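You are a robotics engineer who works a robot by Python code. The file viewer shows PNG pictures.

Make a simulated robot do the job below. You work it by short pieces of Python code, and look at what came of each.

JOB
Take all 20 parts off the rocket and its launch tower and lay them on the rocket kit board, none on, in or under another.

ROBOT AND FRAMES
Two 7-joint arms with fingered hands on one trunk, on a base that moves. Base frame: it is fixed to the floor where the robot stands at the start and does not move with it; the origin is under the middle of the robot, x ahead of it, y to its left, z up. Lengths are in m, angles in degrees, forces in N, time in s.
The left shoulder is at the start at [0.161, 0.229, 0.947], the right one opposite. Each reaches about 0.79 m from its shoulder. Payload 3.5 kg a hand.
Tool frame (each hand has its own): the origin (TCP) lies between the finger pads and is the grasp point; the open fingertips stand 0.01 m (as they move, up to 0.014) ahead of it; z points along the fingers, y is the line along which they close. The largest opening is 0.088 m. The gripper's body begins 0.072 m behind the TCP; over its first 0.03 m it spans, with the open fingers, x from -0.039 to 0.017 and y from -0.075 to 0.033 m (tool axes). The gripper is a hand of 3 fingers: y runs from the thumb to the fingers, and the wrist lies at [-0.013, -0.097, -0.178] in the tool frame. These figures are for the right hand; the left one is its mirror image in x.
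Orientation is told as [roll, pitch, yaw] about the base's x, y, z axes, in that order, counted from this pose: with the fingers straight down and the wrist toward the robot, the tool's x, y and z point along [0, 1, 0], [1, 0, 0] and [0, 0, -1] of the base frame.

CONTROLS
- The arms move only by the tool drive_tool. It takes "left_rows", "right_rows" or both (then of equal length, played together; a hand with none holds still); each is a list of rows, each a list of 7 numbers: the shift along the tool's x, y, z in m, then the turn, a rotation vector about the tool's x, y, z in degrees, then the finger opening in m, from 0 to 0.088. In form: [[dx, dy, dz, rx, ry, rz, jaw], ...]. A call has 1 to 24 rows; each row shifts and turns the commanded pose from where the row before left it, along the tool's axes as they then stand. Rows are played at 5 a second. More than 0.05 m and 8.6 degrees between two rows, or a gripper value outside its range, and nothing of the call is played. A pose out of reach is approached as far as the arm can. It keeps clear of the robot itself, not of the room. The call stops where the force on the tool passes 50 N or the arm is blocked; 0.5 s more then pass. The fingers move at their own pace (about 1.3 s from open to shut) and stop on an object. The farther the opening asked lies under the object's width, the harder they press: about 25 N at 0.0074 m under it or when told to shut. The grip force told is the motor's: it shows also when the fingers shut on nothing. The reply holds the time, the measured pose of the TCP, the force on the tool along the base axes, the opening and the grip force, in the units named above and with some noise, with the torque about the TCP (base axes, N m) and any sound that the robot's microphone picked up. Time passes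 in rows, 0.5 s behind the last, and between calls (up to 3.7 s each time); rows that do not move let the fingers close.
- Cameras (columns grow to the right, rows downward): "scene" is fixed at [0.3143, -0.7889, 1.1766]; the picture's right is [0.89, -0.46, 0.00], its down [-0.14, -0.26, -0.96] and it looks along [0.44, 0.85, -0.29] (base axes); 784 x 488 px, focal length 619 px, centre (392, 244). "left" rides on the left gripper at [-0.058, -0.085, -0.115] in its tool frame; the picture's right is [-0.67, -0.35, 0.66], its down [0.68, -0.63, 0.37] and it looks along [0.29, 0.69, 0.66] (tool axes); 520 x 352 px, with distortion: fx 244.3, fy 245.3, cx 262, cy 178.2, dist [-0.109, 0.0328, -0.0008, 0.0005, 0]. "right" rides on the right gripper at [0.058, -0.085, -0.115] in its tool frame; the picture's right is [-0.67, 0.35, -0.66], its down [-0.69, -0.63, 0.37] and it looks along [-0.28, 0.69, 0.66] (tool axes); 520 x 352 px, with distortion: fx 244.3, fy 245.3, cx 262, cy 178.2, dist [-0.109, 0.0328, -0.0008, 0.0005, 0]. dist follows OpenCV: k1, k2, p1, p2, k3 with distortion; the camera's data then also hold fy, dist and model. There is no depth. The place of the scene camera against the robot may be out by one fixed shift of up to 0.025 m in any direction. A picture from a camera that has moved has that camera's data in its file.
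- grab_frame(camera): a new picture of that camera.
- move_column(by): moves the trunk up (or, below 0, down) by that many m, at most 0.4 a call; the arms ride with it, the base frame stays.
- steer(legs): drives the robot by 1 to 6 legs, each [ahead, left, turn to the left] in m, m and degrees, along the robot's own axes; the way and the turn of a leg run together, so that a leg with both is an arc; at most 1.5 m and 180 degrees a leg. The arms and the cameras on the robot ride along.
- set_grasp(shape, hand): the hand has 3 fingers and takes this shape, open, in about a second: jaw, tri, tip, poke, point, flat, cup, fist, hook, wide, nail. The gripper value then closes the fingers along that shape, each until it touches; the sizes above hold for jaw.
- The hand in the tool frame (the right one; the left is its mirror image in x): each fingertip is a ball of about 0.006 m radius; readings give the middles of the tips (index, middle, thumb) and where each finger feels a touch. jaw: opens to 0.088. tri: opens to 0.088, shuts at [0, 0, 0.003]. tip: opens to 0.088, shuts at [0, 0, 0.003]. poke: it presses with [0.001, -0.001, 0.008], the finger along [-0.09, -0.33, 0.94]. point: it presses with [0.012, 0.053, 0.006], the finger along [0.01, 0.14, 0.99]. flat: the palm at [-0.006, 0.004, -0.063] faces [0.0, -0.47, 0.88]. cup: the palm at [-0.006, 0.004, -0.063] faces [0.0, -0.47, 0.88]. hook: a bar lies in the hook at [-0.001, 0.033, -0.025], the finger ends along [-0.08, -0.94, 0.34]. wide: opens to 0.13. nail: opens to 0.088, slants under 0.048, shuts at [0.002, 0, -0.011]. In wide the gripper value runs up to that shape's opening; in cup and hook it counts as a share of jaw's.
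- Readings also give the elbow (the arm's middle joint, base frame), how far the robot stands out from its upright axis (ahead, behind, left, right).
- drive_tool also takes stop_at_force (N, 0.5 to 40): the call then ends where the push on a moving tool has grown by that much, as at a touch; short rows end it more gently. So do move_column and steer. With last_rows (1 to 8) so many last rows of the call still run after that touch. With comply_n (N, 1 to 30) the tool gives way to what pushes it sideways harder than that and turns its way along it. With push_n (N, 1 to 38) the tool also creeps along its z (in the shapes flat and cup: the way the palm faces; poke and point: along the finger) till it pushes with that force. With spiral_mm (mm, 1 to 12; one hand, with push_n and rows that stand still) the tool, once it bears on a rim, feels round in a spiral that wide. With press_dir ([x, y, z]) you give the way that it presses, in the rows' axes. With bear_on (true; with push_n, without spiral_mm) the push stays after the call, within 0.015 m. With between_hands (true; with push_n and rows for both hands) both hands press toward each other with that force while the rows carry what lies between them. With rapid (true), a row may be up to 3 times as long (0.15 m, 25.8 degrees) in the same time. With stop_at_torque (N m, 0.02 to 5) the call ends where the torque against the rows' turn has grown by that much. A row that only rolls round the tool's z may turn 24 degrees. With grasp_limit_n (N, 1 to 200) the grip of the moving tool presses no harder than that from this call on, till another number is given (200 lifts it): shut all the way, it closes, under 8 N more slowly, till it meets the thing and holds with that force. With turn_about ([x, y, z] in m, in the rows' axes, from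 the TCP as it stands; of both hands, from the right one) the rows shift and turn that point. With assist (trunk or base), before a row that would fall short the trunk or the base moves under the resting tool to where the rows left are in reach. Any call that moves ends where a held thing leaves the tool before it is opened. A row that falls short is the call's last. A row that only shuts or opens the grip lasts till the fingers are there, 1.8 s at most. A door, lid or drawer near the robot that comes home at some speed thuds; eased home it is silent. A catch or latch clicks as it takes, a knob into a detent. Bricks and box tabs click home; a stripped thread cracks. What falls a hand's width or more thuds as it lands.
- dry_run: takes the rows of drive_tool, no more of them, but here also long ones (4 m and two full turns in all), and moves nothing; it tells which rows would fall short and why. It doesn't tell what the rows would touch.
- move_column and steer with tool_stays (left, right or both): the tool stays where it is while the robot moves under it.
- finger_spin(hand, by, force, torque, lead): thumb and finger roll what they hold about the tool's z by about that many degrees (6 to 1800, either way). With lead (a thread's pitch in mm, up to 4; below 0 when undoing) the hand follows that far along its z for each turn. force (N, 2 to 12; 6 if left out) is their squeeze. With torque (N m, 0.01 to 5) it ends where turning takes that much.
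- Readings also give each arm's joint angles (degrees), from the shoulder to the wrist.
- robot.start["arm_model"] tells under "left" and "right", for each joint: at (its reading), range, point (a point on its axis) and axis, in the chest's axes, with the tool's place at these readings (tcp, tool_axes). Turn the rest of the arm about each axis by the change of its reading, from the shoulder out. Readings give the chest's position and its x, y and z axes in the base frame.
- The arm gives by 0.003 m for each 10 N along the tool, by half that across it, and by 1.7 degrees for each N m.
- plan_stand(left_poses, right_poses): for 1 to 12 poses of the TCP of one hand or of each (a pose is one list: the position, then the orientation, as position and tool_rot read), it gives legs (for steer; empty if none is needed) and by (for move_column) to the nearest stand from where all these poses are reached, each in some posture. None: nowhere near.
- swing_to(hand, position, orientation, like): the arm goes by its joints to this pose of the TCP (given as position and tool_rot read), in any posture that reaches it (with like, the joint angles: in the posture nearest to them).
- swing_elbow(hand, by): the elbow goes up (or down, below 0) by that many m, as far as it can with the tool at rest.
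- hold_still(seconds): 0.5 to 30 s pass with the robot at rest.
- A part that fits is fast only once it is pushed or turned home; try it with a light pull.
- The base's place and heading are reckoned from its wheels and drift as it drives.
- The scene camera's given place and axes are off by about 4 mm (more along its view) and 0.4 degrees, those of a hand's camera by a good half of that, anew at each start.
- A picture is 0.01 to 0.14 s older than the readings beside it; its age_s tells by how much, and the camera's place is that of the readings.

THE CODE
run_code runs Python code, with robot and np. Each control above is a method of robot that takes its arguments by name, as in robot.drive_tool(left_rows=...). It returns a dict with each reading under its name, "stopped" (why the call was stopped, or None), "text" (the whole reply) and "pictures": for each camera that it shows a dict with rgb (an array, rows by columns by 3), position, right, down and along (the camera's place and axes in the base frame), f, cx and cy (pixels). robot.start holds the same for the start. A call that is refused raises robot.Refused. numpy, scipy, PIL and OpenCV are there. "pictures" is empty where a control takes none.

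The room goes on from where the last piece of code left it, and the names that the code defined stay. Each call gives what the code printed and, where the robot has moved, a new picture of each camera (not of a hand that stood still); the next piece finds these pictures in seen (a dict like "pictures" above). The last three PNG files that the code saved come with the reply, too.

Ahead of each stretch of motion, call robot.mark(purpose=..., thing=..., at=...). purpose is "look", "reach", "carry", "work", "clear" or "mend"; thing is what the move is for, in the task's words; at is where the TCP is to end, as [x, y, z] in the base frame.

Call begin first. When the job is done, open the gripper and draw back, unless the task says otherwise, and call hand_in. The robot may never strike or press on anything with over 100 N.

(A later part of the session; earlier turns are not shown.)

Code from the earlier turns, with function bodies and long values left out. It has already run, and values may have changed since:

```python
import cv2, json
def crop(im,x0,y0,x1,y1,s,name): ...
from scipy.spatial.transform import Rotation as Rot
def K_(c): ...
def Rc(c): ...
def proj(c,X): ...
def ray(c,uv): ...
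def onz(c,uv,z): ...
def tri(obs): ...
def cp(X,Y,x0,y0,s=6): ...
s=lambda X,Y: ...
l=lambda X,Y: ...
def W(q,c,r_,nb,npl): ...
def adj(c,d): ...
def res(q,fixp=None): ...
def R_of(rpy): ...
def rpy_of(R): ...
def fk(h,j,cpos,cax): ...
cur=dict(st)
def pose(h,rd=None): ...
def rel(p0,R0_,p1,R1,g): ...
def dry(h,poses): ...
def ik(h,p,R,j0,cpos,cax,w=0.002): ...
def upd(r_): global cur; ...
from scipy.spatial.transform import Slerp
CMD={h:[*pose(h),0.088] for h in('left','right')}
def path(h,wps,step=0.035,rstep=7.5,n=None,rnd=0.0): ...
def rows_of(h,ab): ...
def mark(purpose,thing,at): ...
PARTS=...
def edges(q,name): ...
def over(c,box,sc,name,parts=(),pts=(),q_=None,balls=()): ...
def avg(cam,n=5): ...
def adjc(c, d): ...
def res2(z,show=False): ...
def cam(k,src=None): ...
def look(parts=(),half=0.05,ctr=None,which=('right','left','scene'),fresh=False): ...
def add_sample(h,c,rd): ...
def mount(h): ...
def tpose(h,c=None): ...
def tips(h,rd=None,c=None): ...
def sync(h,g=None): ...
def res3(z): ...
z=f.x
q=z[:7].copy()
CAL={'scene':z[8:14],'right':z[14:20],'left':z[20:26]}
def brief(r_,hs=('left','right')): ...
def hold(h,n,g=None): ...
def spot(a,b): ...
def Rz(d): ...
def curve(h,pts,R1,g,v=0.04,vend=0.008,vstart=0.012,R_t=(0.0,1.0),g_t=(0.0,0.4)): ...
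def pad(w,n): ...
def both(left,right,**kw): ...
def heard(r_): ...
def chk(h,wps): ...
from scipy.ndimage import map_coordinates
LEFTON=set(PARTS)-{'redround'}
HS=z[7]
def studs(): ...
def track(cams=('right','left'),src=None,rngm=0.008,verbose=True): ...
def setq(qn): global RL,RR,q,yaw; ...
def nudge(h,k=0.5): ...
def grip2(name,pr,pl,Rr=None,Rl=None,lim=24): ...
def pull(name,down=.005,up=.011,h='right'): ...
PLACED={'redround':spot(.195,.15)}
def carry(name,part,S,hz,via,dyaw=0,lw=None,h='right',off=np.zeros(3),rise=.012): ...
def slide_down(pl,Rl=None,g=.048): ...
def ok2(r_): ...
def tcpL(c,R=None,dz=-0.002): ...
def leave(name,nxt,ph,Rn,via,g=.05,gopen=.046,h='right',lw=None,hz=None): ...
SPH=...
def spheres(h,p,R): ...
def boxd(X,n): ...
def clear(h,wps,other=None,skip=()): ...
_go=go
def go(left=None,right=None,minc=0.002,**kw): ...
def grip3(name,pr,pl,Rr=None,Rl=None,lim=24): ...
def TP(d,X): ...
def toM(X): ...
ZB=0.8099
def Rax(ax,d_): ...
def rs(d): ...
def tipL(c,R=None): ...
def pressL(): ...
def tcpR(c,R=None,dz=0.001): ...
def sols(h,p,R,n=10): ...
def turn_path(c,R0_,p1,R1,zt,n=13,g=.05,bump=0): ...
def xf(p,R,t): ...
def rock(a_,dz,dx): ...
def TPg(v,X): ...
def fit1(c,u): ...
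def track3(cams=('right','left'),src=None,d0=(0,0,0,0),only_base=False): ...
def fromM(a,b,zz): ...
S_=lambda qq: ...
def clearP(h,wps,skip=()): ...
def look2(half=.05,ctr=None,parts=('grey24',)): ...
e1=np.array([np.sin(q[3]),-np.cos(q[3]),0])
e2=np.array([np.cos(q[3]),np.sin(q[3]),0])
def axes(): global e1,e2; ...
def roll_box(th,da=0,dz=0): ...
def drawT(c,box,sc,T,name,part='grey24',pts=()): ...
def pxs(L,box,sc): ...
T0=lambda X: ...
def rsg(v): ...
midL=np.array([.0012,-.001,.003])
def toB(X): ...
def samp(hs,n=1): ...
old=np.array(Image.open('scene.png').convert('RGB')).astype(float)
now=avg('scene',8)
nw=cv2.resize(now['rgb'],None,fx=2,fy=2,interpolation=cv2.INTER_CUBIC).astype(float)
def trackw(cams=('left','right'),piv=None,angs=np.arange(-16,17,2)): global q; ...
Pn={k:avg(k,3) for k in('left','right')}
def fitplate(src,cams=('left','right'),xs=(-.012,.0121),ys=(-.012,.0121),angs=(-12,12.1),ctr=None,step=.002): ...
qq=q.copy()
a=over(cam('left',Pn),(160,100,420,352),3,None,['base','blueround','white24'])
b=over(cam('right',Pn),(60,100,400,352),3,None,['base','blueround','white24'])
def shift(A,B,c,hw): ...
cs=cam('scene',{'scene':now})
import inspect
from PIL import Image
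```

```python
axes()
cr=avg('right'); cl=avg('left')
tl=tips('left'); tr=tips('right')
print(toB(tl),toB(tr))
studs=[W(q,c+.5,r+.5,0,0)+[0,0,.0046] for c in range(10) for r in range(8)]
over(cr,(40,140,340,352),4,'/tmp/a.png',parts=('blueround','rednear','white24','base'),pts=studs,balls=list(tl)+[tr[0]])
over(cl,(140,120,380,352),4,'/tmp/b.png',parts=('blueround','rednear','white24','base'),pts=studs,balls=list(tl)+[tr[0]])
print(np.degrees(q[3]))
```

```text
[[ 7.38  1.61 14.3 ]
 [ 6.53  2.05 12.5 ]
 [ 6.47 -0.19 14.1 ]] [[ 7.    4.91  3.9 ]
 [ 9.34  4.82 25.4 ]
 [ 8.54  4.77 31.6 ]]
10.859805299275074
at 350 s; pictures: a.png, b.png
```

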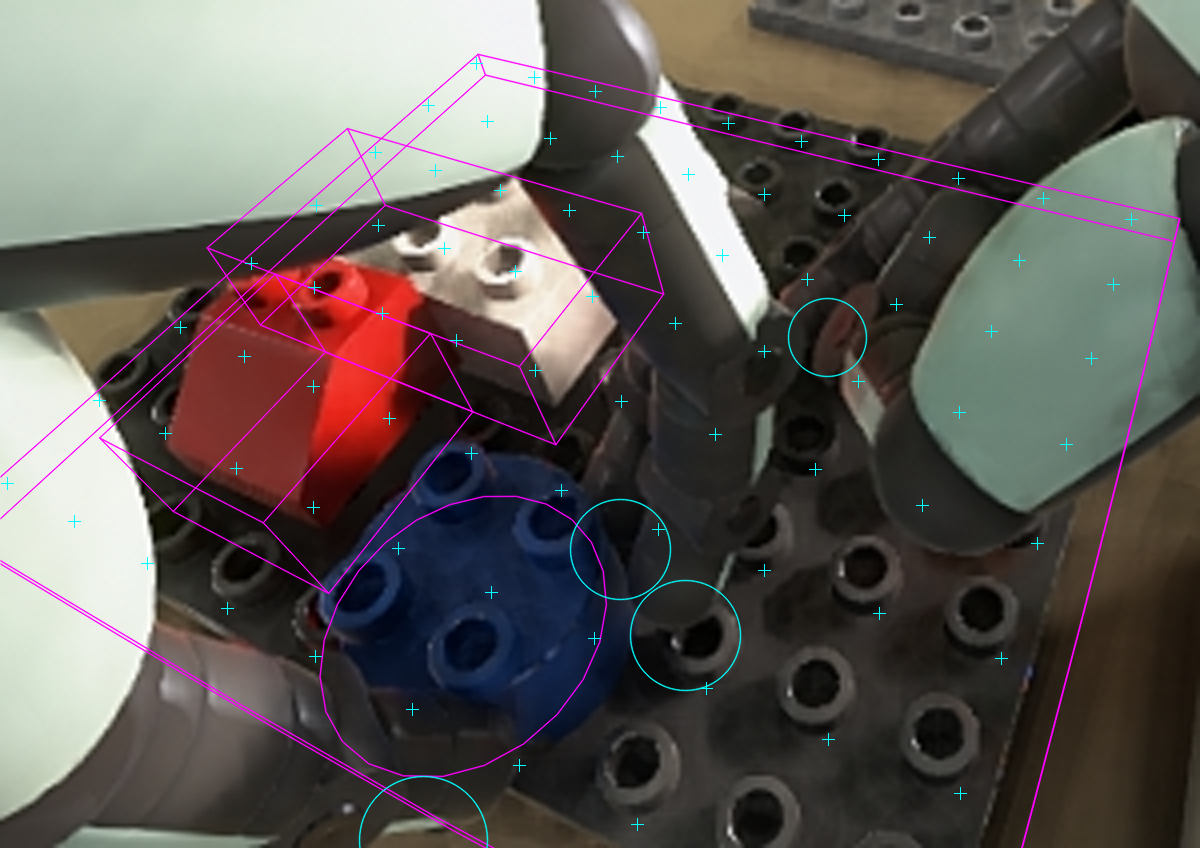

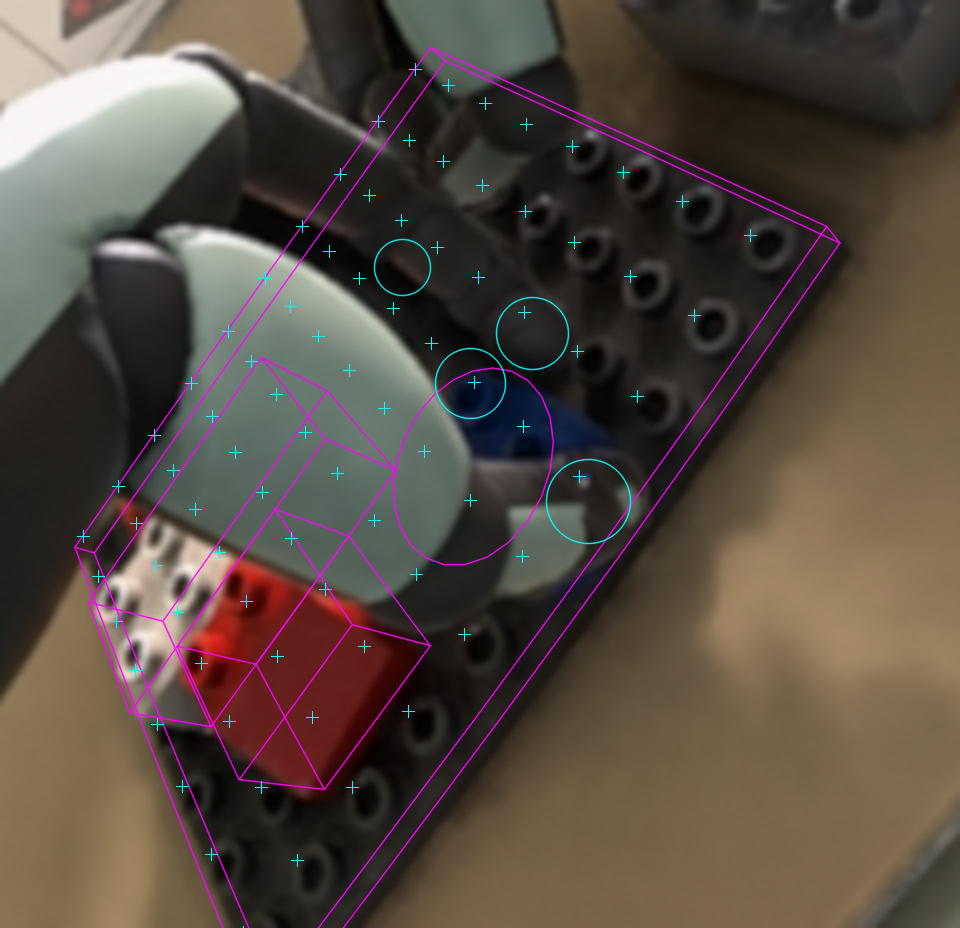

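```python
print(CAL)
cr=adjc(avg('right'),CAL['right']); cl=adjc(avg('left'),CAL['left'])
over(cr,(40,140,340,352),4,'/tmp/a.png',parts=('blueround','rednear','white24','base'),pts=studs,balls=list(tl)+[tr[0]])
over(cl,(140,120,380,352),4,'/tmp/b.png',parts=('blueround','rednear','white24','base'),pts=studs,balls=list(tl)+[tr[0]])
```

```text
{'scene': array([-0.00581084,  0.01378879,  0.01681113,  0.0020562 , -0.00212029,
       -0.00098301]), 'right': array([ 0.00084618,  0.00328507, -0.00292319,  0.00532384, -0.00389099,
       -0.00188149]), 'left': array([-3.28913197e-03, -2.68287562e-05,  2.26250825e-04, -3.14206068e-03,
       -2.67236681e-03, -2.40463049e-03])}
at 350 s; pictures: a.png, b.png
```

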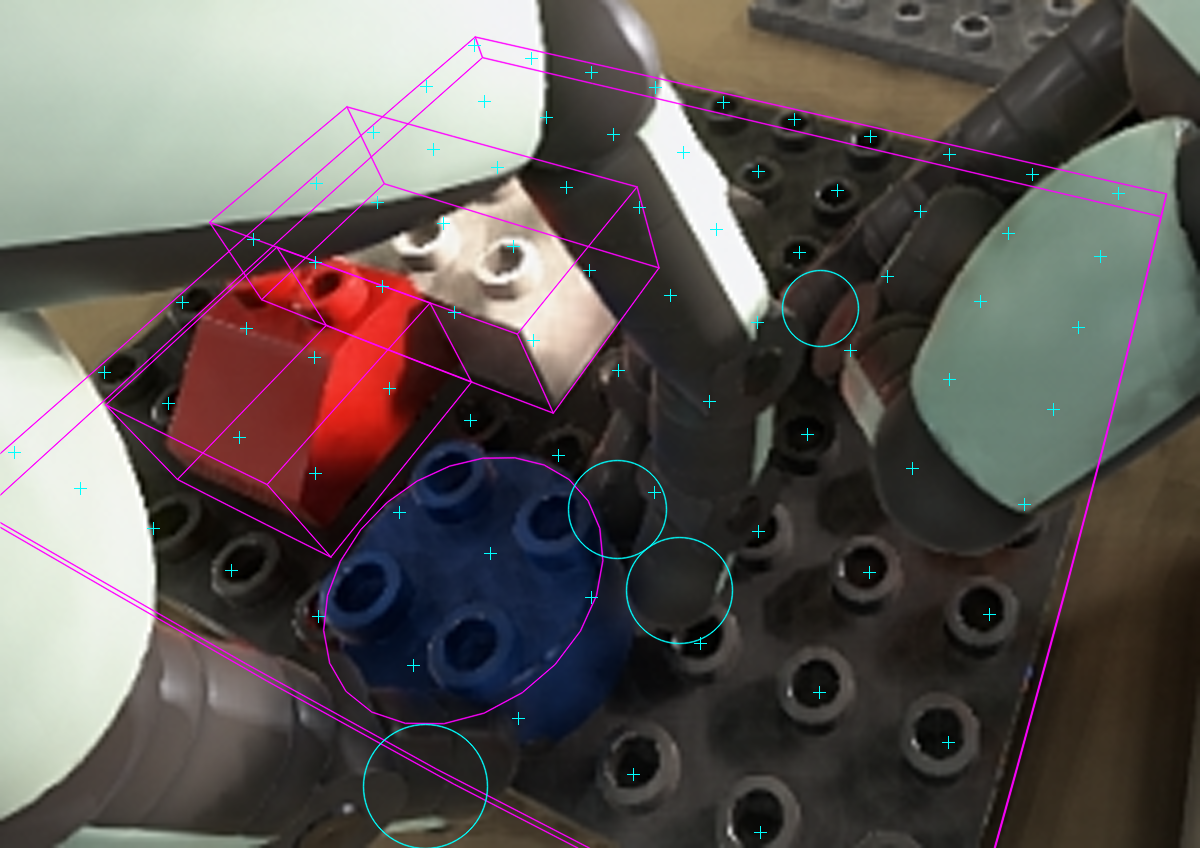

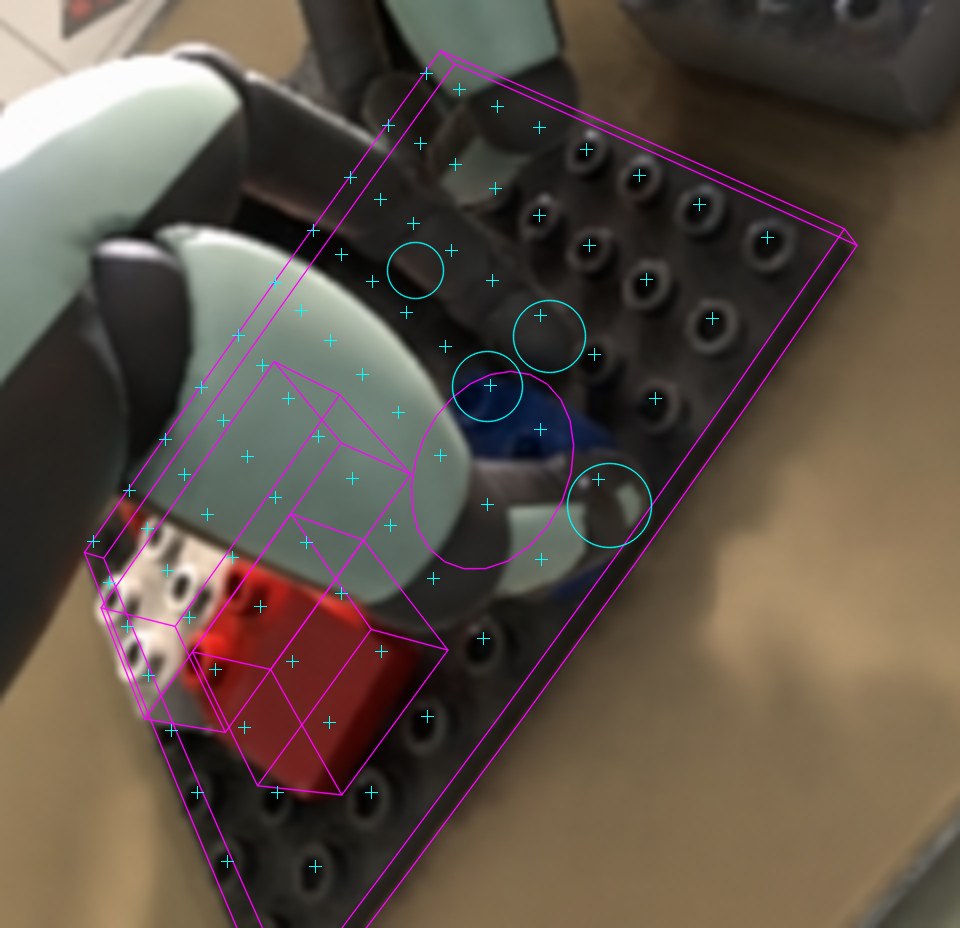

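```python
import linecache,re,ast
STUDP=studs
srcs={k:''.join(v[2]) for k,v in linecache.cache.items() if len(v)>2 and not k.endswith('.py') or 'piece' in k or 'cell' in k}
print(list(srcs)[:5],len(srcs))
hit=[k for k,s in srcs.items() if 'def studs' in s and 'linecache' not in s]
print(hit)
for k in hit[-1:]:
    t=ast.parse(srcs[k])
    for n in t.body:
        if isinstance(n,ast.FunctionDef) and n.name=='studs':
            s=ast.get_source_segment(srcs[k],n); print(s); exec(s,globals())
print(len(studs()))
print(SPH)
```

```text
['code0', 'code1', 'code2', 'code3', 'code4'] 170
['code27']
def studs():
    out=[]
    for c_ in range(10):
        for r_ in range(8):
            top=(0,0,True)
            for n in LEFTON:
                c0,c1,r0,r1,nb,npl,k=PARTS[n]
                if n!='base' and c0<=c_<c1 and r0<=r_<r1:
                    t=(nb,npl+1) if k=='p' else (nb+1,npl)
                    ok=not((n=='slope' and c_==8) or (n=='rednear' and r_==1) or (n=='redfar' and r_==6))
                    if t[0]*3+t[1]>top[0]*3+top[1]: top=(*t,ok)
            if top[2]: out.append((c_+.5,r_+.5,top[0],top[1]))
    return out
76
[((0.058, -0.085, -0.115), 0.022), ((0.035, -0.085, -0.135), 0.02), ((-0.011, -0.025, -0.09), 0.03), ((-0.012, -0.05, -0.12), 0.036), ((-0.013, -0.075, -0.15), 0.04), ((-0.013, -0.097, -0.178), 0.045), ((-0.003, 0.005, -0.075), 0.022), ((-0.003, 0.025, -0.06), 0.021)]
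at 350 s; pictures: none, as the robot has not moved
```

```python
print(midL if 'midL' in globals() else None)
def Wd(c,r,h=0): return W(q,c,r,0,0)+np.array([0,0,h*1e-3])
def Rgrip(u,pitch,roll=0):
    yw=np.degrees(np.arctan2(u[1],u[0])); return R_of([0,0,yw]) if pitch==0 and roll==0 else Rot.from_euler('z',yw,degrees=True).as_matrix()@R_of([roll,pitch,0])
def rollpose(P,u,th):
    ax=np.cross(u,[0,0,1.]); return Rot.from_rotvec(ax*np.radians(th)).as_matrix()   # top moves toward -u
C=Wd(6,1); H=Wd(7,5); u=(H-C); u/=np.linalg.norm(u)
print(u,rollpose(C,u,10)@[0,0,1])
Rg=Rgrip(u,-10,-4); print(rpy_of(Rg))
def tipsjaw(g): return np.array([[-.005,g/2+.0055,.003],[.009,g/2+.0055,.003],[0,-g/2-.0055,.002]])
pg=C+[0,0,.0108]-Rg@np.array([.0015,0,.0025])
print(toB(pg+tipsjaw(.030)@Rg.T))
P=C-u*.0158
wl=[]
for th,hp,d in [(0,0,.004),(0,0,.008),(3,2,.009),(8,6,.008),(14,11,.007),(20,16,.005),(26,21,.004),(32,26,.003),(38,31,.002)]:
    Q=rollpose(P,u,th); Qh=rollpose(P,u,hp)
    f=pg+Rg@np.array([.002,.0205,.003]); f1=P+Q@(f-P)-Q@u*d
    R1=Qh@Rg; wl.append((f1-R1@np.array([.002,.0205,.003]),R1,.026))
    print(th,toB(wl[-1][0]+tipsjaw(.028)@R1.T).tolist())
cpos=np.array(cur['chest position']); cax=cur['chest axes']
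print(chk('left',wl),clear('left',wl),clearP('left',wl))
```

```text
[ 0.0012 -0.001   0.003 ]
[ 0.99846364 -0.05541091  0.        ] [-0.17338139  0.009622    0.98480775]
[ -4.         -10.          -3.17643817]
[[ 6.71  2.14 14.3 ]
 [ 5.86  2.37 13.4 ]
 [ 5.78 -0.27  7.8 ]]
0 [[6.63, 1.84, 14.1], [5.78, 2.06, 13.2], [5.73, -0.46, 8.0]]
0 [[6.57, 1.59, 14.1], [5.72, 1.81, 13.2], [5.67, -0.7, 8.0]]
3 [[6.55, 1.48, 15.5], [5.69, 1.71, 14.5], [5.65, -0.8, 8.0]]
8 [[6.54, 1.45, 17.8], [5.68, 1.68, 16.9], [5.65, -0.79, 7.7]]
14 [[6.52, 1.39, 20.6], [5.67, 1.63, 19.6], [5.65, -0.79, 7.2]]
20 [[6.52, 1.36, 23.6], [5.66, 1.61, 22.8], [5.66, -0.73, 7.1]]
26 [[6.49, 1.26, 26.4], [5.64, 1.51, 25.6], [5.66, -0.74, 6.9]]
32 [[6.46, 1.14, 29.1], [5.61, 1.39, 28.3], [5.66, -0.75, 6.7]]
38 [[6.42, 0.99, 31.6], [5.57, 1.24, 30.9], [5.65, -0.77, 6.5]]
[33, 33, 32, 31, 31, 30, 31, 31, 33] ((np.float64(0.031), 'blueround', 7, 0), (np.float64(0.032), 'hand', [6, 0], 0)) (np.float64(0.088), 'grey24', 7, 0)
at 350 s; pictures: none, as the robot has not moved
```

```python
print(cur['time'])
p0,Rl0,_=CMD['left']
mark('mend','blue round brick',pg)
w1=[(p0+[0,0,.0005],Rl0,.040,.01),((p0+pg)/2,Slerp([0,1],Rot.from_matrix([Rl0,Rg]))(.5).as_matrix(),.040,.01),(pg,Rg,.040,.01),(pg,Rg,.040,.01),(pg,Rg,.028,.01),(pg,Rg,.028,.01),(pg,Rg,.028,.01)]
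r_=_go(left=w1)
print(toB(tips('left')),toB(tips('right'))[0])
qq=track(rngm=.004)
look(('blueround','rednear','white24','base'),.055,ctr=Wd(6,2,10),which=('right','left'))
```

```text
350.4
t 353.9 stopped: None ['left_mean force: [-0.48, -0.17, 1.02]', 'right_mean force: [4.22, -3.42, 18.48]']
  l [0.6864 0.0184 0.8306] [-4.  -9.8 -3.5] F [-1.1, -2.1, 3.1] M [-0.03, 0.07, 0.05] gap 0.0276 grip 1.3 err [-0.6 -1.6  0.8]
  r [0.7526 0.0154 0.8203] [46.2 -0.6 11.7] F [4.2, -6.2, 26.2] M [0.57, -0.29, -0.29] gap 0.0001 grip 0.0 err [ 1.2 -2.5  7.4]
[[ 6.75  1.93 14.8 ]
 [ 5.95  2.27 14.  ]
 [ 5.97 -0.13  9.7 ]] [6.97 4.9  3.9 ]
track ('right', 'left') [0.6 0.4] -0.25 score 24.8 at0 22.6
at 354 s; pictures: scene, left, a.png
```

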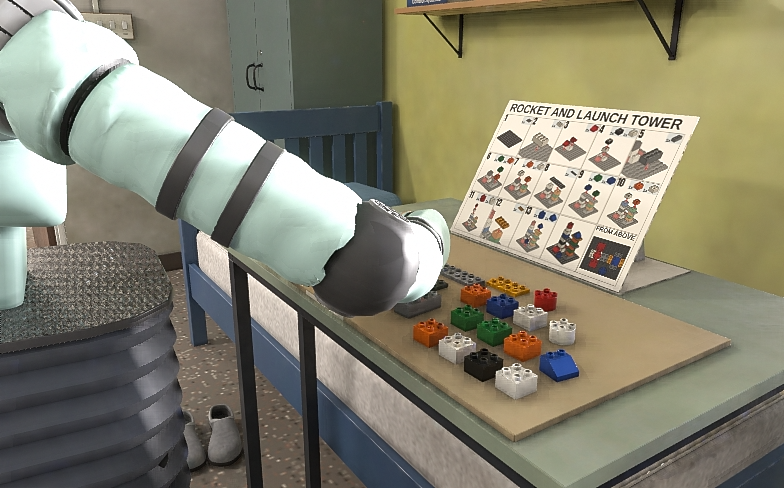

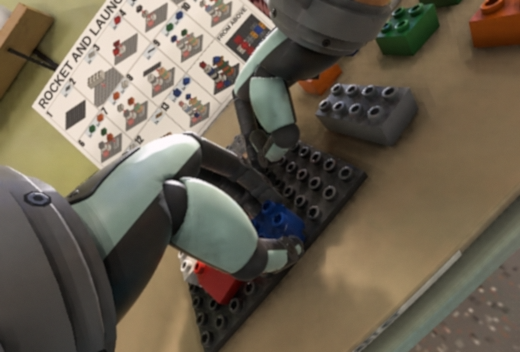

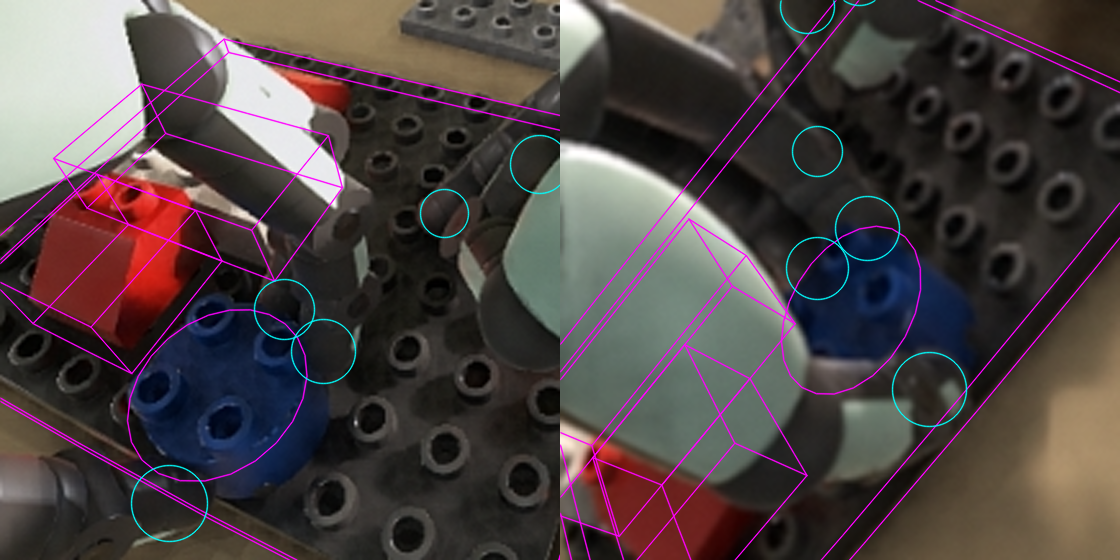

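```python
setq(qq); axes()
C=Wd(6,1); P=C-u*.0158
pg2=pg+np.array([0.0005,.0025,-.0005])
fo=np.array([.002,.0195,.003])
wl=[];wr=[]
pr,Rr,_=CMD['right']; pr=pr.copy()
for th,hp,d,ff in [(0,0,.002,0),(0,0,.006,.0015),(1,1,.009,.003),(3,2,.0095,.003),(8,6,.0085,.003),(14,11,.007,.0025),(20,16,.0055,.002),(26,21,.004,.001),(32,26,.003,.0005),(38,31,.002,0),(38,31,.002,0),(38,31,.002,0)]:
    Q=rollpose(P,u,th); Qh=rollpose(P,u,hp)
    f=pg2+Rg@fo; f1=P+Q@(f-P)-Q@u*d
    R1=Qh@Rg; wl.append((f1-R1@fo,R1,.024)); wr.append((pr+u*ff,Rr,0))
mark('work','blue round brick',wl[-1][0])
r_=_go(left=wl,right=wr)
print(toB(tips('left')),toB(tips('right'))[0])
qq=track(rngm=.008)
look(('blueround','rednear','white24','base'),.055,ctr=Wd(6,2,10),which=('right','left'))
```

```text
t 356.9 stopped: stopped in row 12 (left hand): the held thing left the tool; the commanded pose is now the measured one ['left_mean force: [-0.92, 0.36, 1.32]', 'right_mean force: [3.53, -3.84, 17.51]', 'heard: pop', 'stopped in row 12 (left hand): the held thing left the tool; the commanded pose is now the measured one']
  l [0.6728 0.023  0.8375] [ -3.9 -41.1  -3.4] F [-2.1, 0.6, 1.3] M [0.01, 0.04, -0.02] gap 0.022 grip 0.1 err [0. 0. 0.]
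  r [0.7521 0.0164 0.8214] [46.3 -0.5 11.6] F [1.0, -1.3, 6.9] M [0.12, -0.06, -0.08] gap 0.0001 grip 0.2 err [0. 0. 0.]
[[ 6.31  0.89 30.4 ]
 [ 5.52  1.18 29.5 ]
 [ 5.57 -0.68  6.6 ]] [6.96 4.95 5.4 ]
track ('right', 'left') [-5.1  0.7] -1.65 score 21.8 at0 3.1
at 357 s; pictures: scene, left, a.png
```

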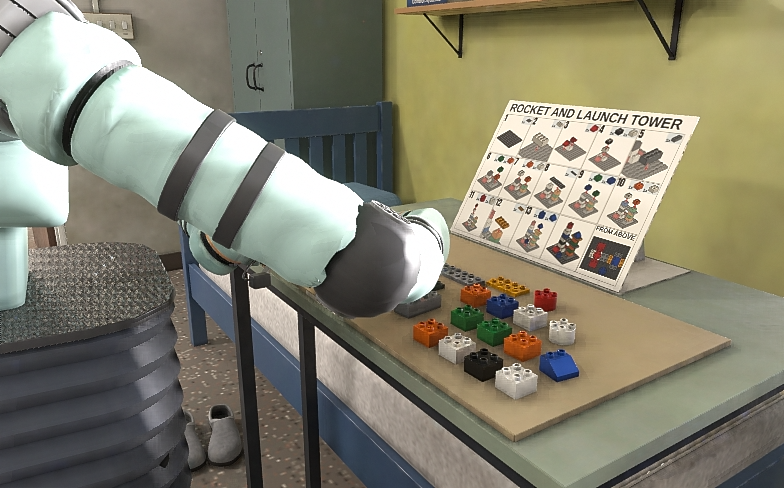

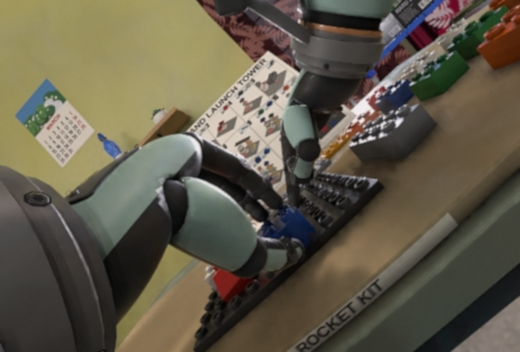

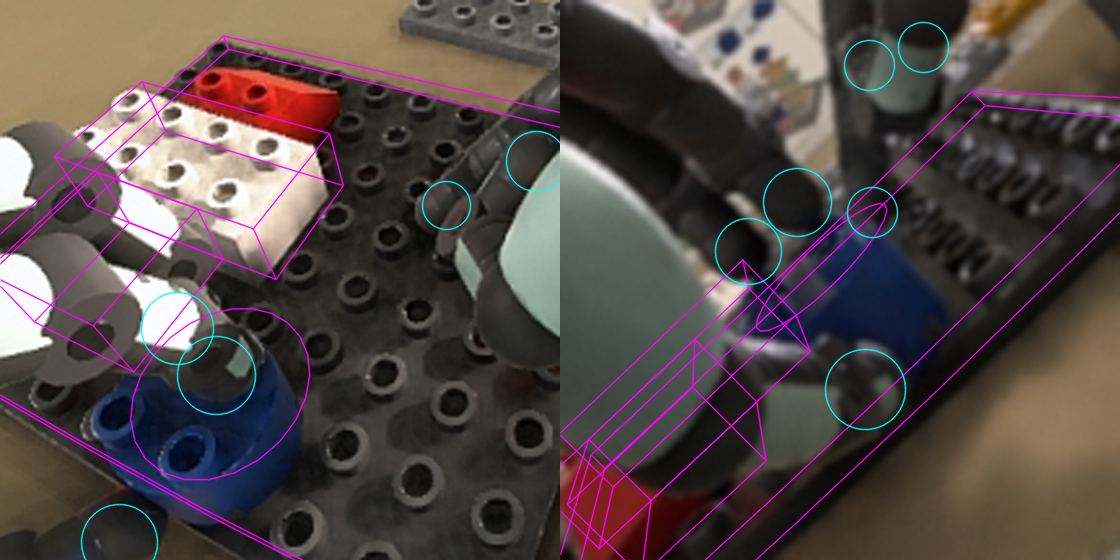

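```python
setq(qq); axes()
cr=adjc(avg('right'),CAL['right']); cl=adjc(avg('left'),CAL['left'])
tl=tips('left'); tr=tips('right')
rs=[Wd(6+a,1+b,19.1+4.6) for a in(-.5,.5) for b in(-.5,.5)]
over(cr,(70,200,230,352),6,'/tmp/a.png',parts=('blueround','base'),pts=rs,balls=list(tl))
over(cl,(230,180,350,290),8,'/tmp/b.png',parts=('blueround','base'),pts=rs,balls=list(tl))
print(toB(tl),toB(tr)); print(q[:2]-z[:2],np.degrees(q[3]-z[3]))
```

```text
[[ 6.5   1.24 30.4 ]
 [ 5.7   1.51 29.5 ]
 [ 5.8  -0.35  6.6 ]] [[ 7.03  5.31  5.4 ]
 [ 9.33  5.21 26.4 ]
 [ 8.53  5.13 32.7 ]]
[0.00524516 0.01790744] 1.639051781350879
at 357 s; pictures: a.png, b.png
```

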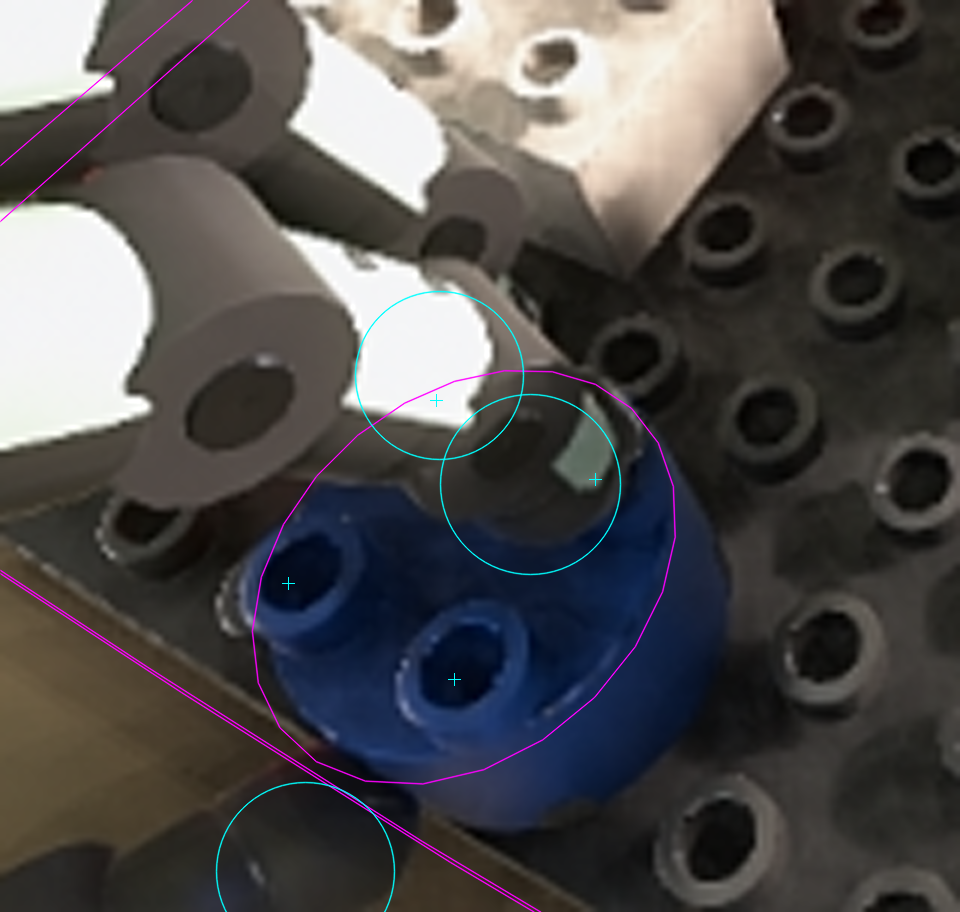

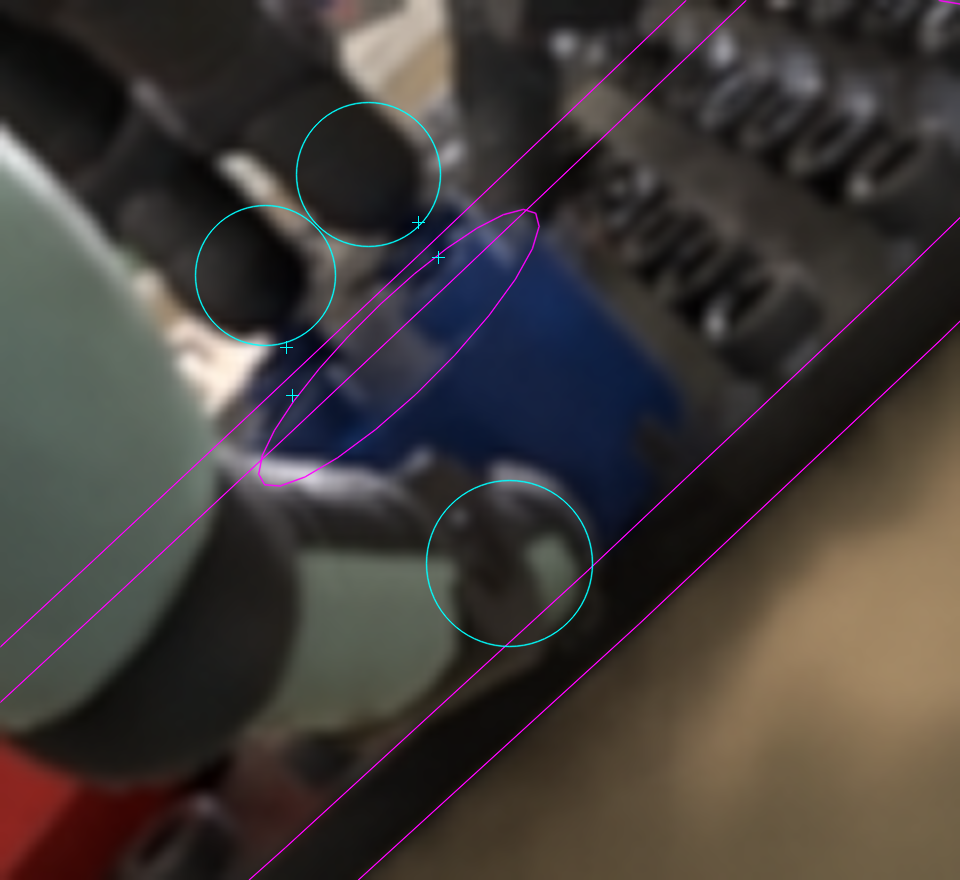

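```python
sync('left'); sync('right')
C=Wd(6,1); u2=e2*np.cos(np.radians(10))+e1*np.sin(np.radians(10))
Rg2=Rgrip(u2,-4,-3)
pg3=C+[0,0,.0112]-Rg2@np.array([.0005,0,.0025])
p0,Rl0,_=CMD['left']; sl=Slerp([0,1],Rot.from_matrix([Rl0,Rg2]))
wl=[]
for t,s,zz,g in[(.15,.25,.001,.040),(.35,.6,.001,.040),(.55,.9,.001,.040),(.75,1,.001,.040),(.9,1,.0,.040),(1,1,0,.040),(1,1,0,.040),(1,1,0,.0245),(1,1,0,.0245),(1,1,0,.0245)]:
    p=p0+(pg3-p0)*s; p[2]=p0[2]+(pg3[2]-p0[2])*t+zz; R1=sl(t).as_matrix(); wl.append((p,R1,g))
    print(toB(p+tipsjaw(g)@R1.T).tolist())
pr,Rr,_=CMD['right']; pr=pr.copy()
wr=[(pr+np.array([0,0,.016])*min(1,(i+1)/3),Rr,0) for i in range(len(wl))]
print(chk('left',wl),clear('left',wl,wr))
mark('mend','blue round brick',pg3)
r_=_go(left=wl,right=wr)
print(toB(tips('left')),toB(tips('right'))[0])
samp('left',2)
qq=track(rngm=.004)
look(('blueround','rednear','white24','base'),.055,ctr=Wd(6,1,10),which=('right','left'))
```

```text
[[6.59, 1.86, 33.7], [5.73, 2.08, 32.9], [5.73, -0.67, 4.6]]
[[6.62, 2.16, 29.2], [5.76, 2.36, 28.4], [5.73, -0.59, 5.8]]
[[6.64, 2.41, 24.5], [5.77, 2.6, 23.7], [5.74, -0.52, 7.2]]
[[6.64, 2.51, 19.8], [5.77, 2.68, 19.0], [5.74, -0.53, 8.8]]
[[6.63, 2.53, 15.2], [5.76, 2.69, 14.4], [5.75, -0.58, 9.1]]
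[[6.62, 2.53, 12.8], [5.75, 2.69, 12.0], [5.75, -0.6, 9.9]]
[[6.62, 2.53, 12.8], [5.75, 2.69, 12.0], [5.75, -0.6, 9.9]]
[[6.54, 2.05, 12.2], [5.67, 2.2, 11.5], [5.83, -0.11, 10.5]]
[[6.54, 2.05, 12.2], [5.67, 2.2, 11.5], [5.83, -0.11, 10.5]]
[[6.54, 2.05, 12.2], [5.67, 2.2, 11.5], [5.83, -0.11, 10.5]]
[31, 31, 31, 32, 34, 36, 36, 36, 36, 36] ((np.float64(0.03), 'blueround', 7, 5), (np.float64(0.043), 'hand', [3, 0], 5))
t 360.0 stopped: None ['left_mean force: [-0.04, -0.35, 2.12]', 'right_mean force: [0.04, -0.12, -0.11]']
  l [0.6816 0.0236 0.8304] [-3.1 -4.1 -1.3] F [-0.2, -0.8, 6.1] M [0.01, -0.02, -0.02] gap 0.0232 grip 1.2 err [-0.6  0.1  0.3]
  r [0.7523 0.0151 0.8373] [46.2 -0.5 11.7] F [-0.3, 0.9, -0.2] M [-0.01, -0.01, -0.03] gap 0.0001 grip 0.0 err [ 0.3 -1.3 -0.1]
[[ 6.53  2.02 12.8 ]
 [ 5.6   2.15 10.6 ]
 [ 5.85 -0.09 11.7 ]] [ 6.99  5.27 20.3 ]
360.5 l [1.2, -0.3, 1.8] [0.44, -0.09, 3.94] 0.0245 0.6 [[-5.0, 19.0, 2.7], [9.3, 18.2, 3.1], [0.4, -19.4, 3.8]] None
361.0 l [1.0, -0.3, 5.1] [1.35, 0.13, 3.2] 0.0236 1.1 [[-4.7, 19.3, 3.6], [9.7, 19.2, 2.6], [0.4, -19.4, 3.8]] None
track ('right', 'left') [2.2 1.3] 0.01 score 32.4 at0 13.0
at 361 s; pictures: scene, right, left, a.png
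```

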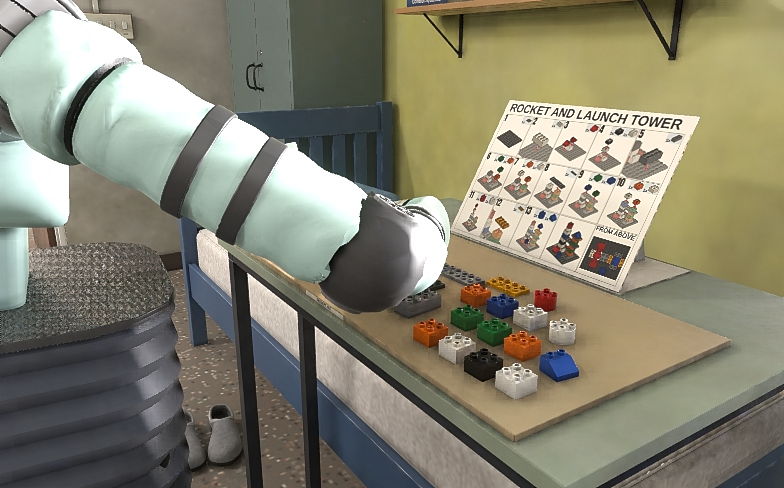

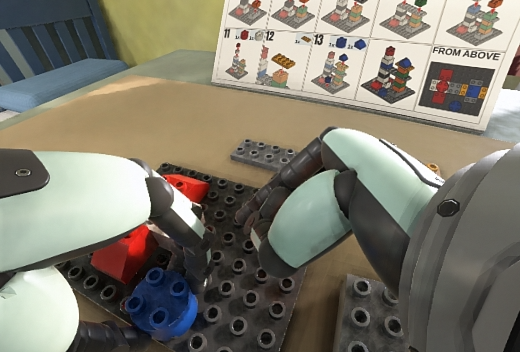

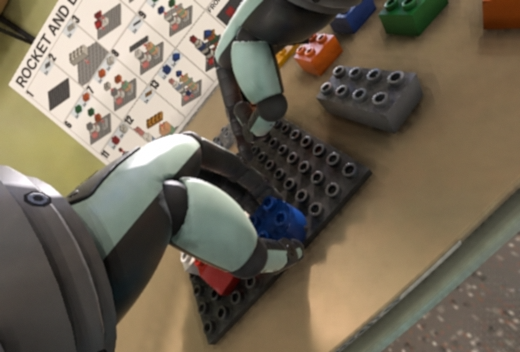

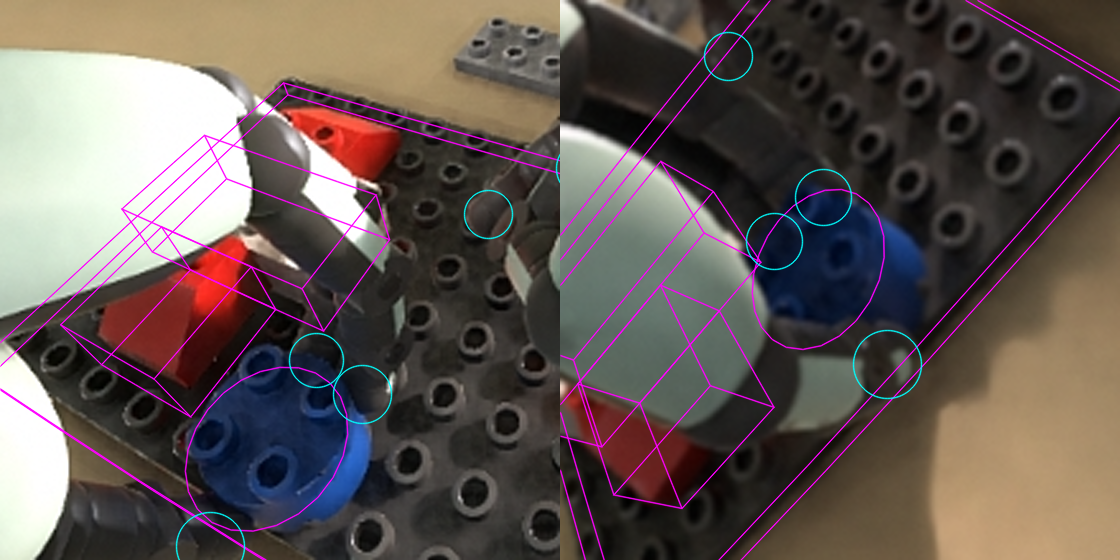

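```python
setq(qq); axes()
p0,R1,_=CMD['left']; p0=p0.copy()
NL=np.array([.579,.417]);NR=np.array([.654,-.380]); nb_=np.array([(NL-NR)[1],-(NL-NR)[0]]); nb_/=np.linalg.norm(nb_)
Cn=Wd(6,1); out=(Cn-Wd(6,-1.55)); print(Wd(6,-1.55),(Wd(6,-1.55)[:2]-NL)@nb_)
d=-e2
wl=[(p0+d*a*1e-3+[0,0,b*1e-3],R1,.020,.0499) for a,b in[(0,1),(0,11),(12,14),(34,12),(39,0),(39,-6.5),(39,-6.5)]]
mark('carry','blue round brick',wl[-1][0])
r_=_go(left=wl)
print(toB(tips('left')))
qq=track(rngm=.006)
look(('rednear','white24','base'),.06,ctr=Wd(6,-.5,5),which=('right','left'))
```

```text
[0.64484548 0.01888486 0.816412  ] 0.0282568554060972
t 362.9 stopped: None ['left_touch: [[-0.0051, 0.0153, 0.0053], [0.0075, 0.0162, 0.0079], [-0.0051, -0.0049, 0.0021]]', 'heard: click']
  l [0.6454 0.0195 0.8377] [-3.6 -5.1 -1. ] F [2.2, 3.6, 35.3] M [-0.2, -0.16, 0.01] gap 0.022 grip 5.0 err [ 1.8  2.1 14.1]
  r [0.7503 0.0161 0.8382] [46.2 -0.5 11.7] F [0.1, -0.8, -0.2] M [0.0, -0.02, 0.0] gap 0.0001 grip 0.0 err [-1.7 -0.3  0.8]
[[ 6.44 -0.64 21.1 ]
 [ 5.56 -0.29 19.4 ]
 [ 5.96 -1.81 21.1 ]]
track ('right', 'left') [ 3.5 -3.6] 4.29 score 7.3 at0 2.6
at 363 s; pictures: scene, left, a.png
```

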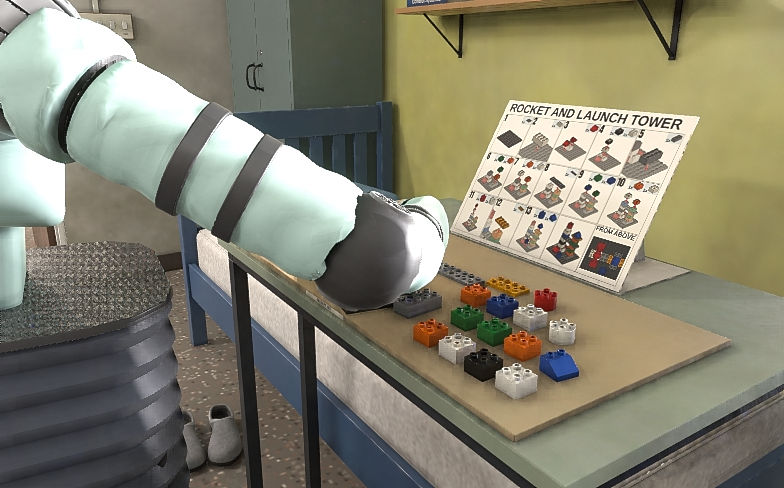

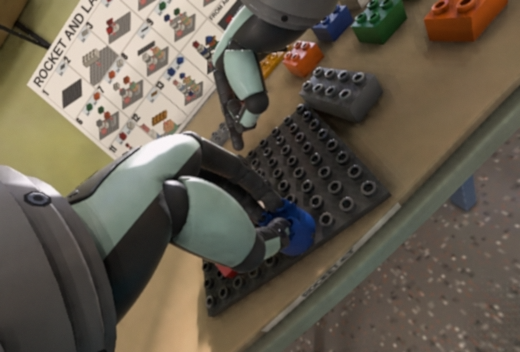

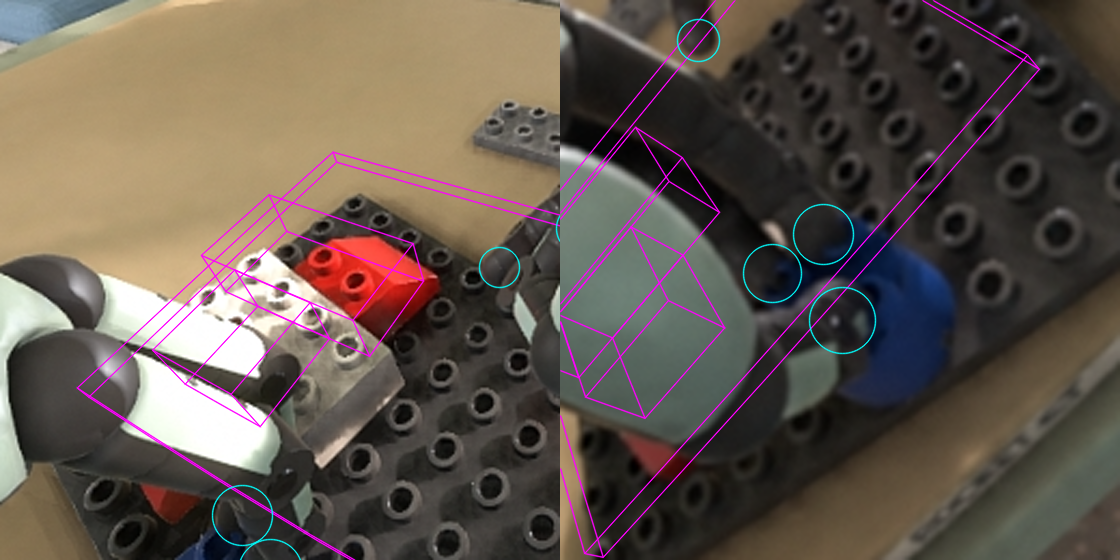

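```python
cr=adjc(avg('right'),CAL['right']); cl=adjc(avg('left'),CAL['left'])
Image.fromarray(cv2.resize(cr['rgb'],None,fx=2.5,fy=2.5,interpolation=cv2.INTER_CUBIC)).save('/tmp/a.png')
Image.fromarray(cv2.resize(cl['rgb'],None,fx=2.5,fy=2.5,interpolation=cv2.INTER_CUBIC)).save('/tmp/b.png')
```

```text
at 363 s; pictures: a.png, b.png
```

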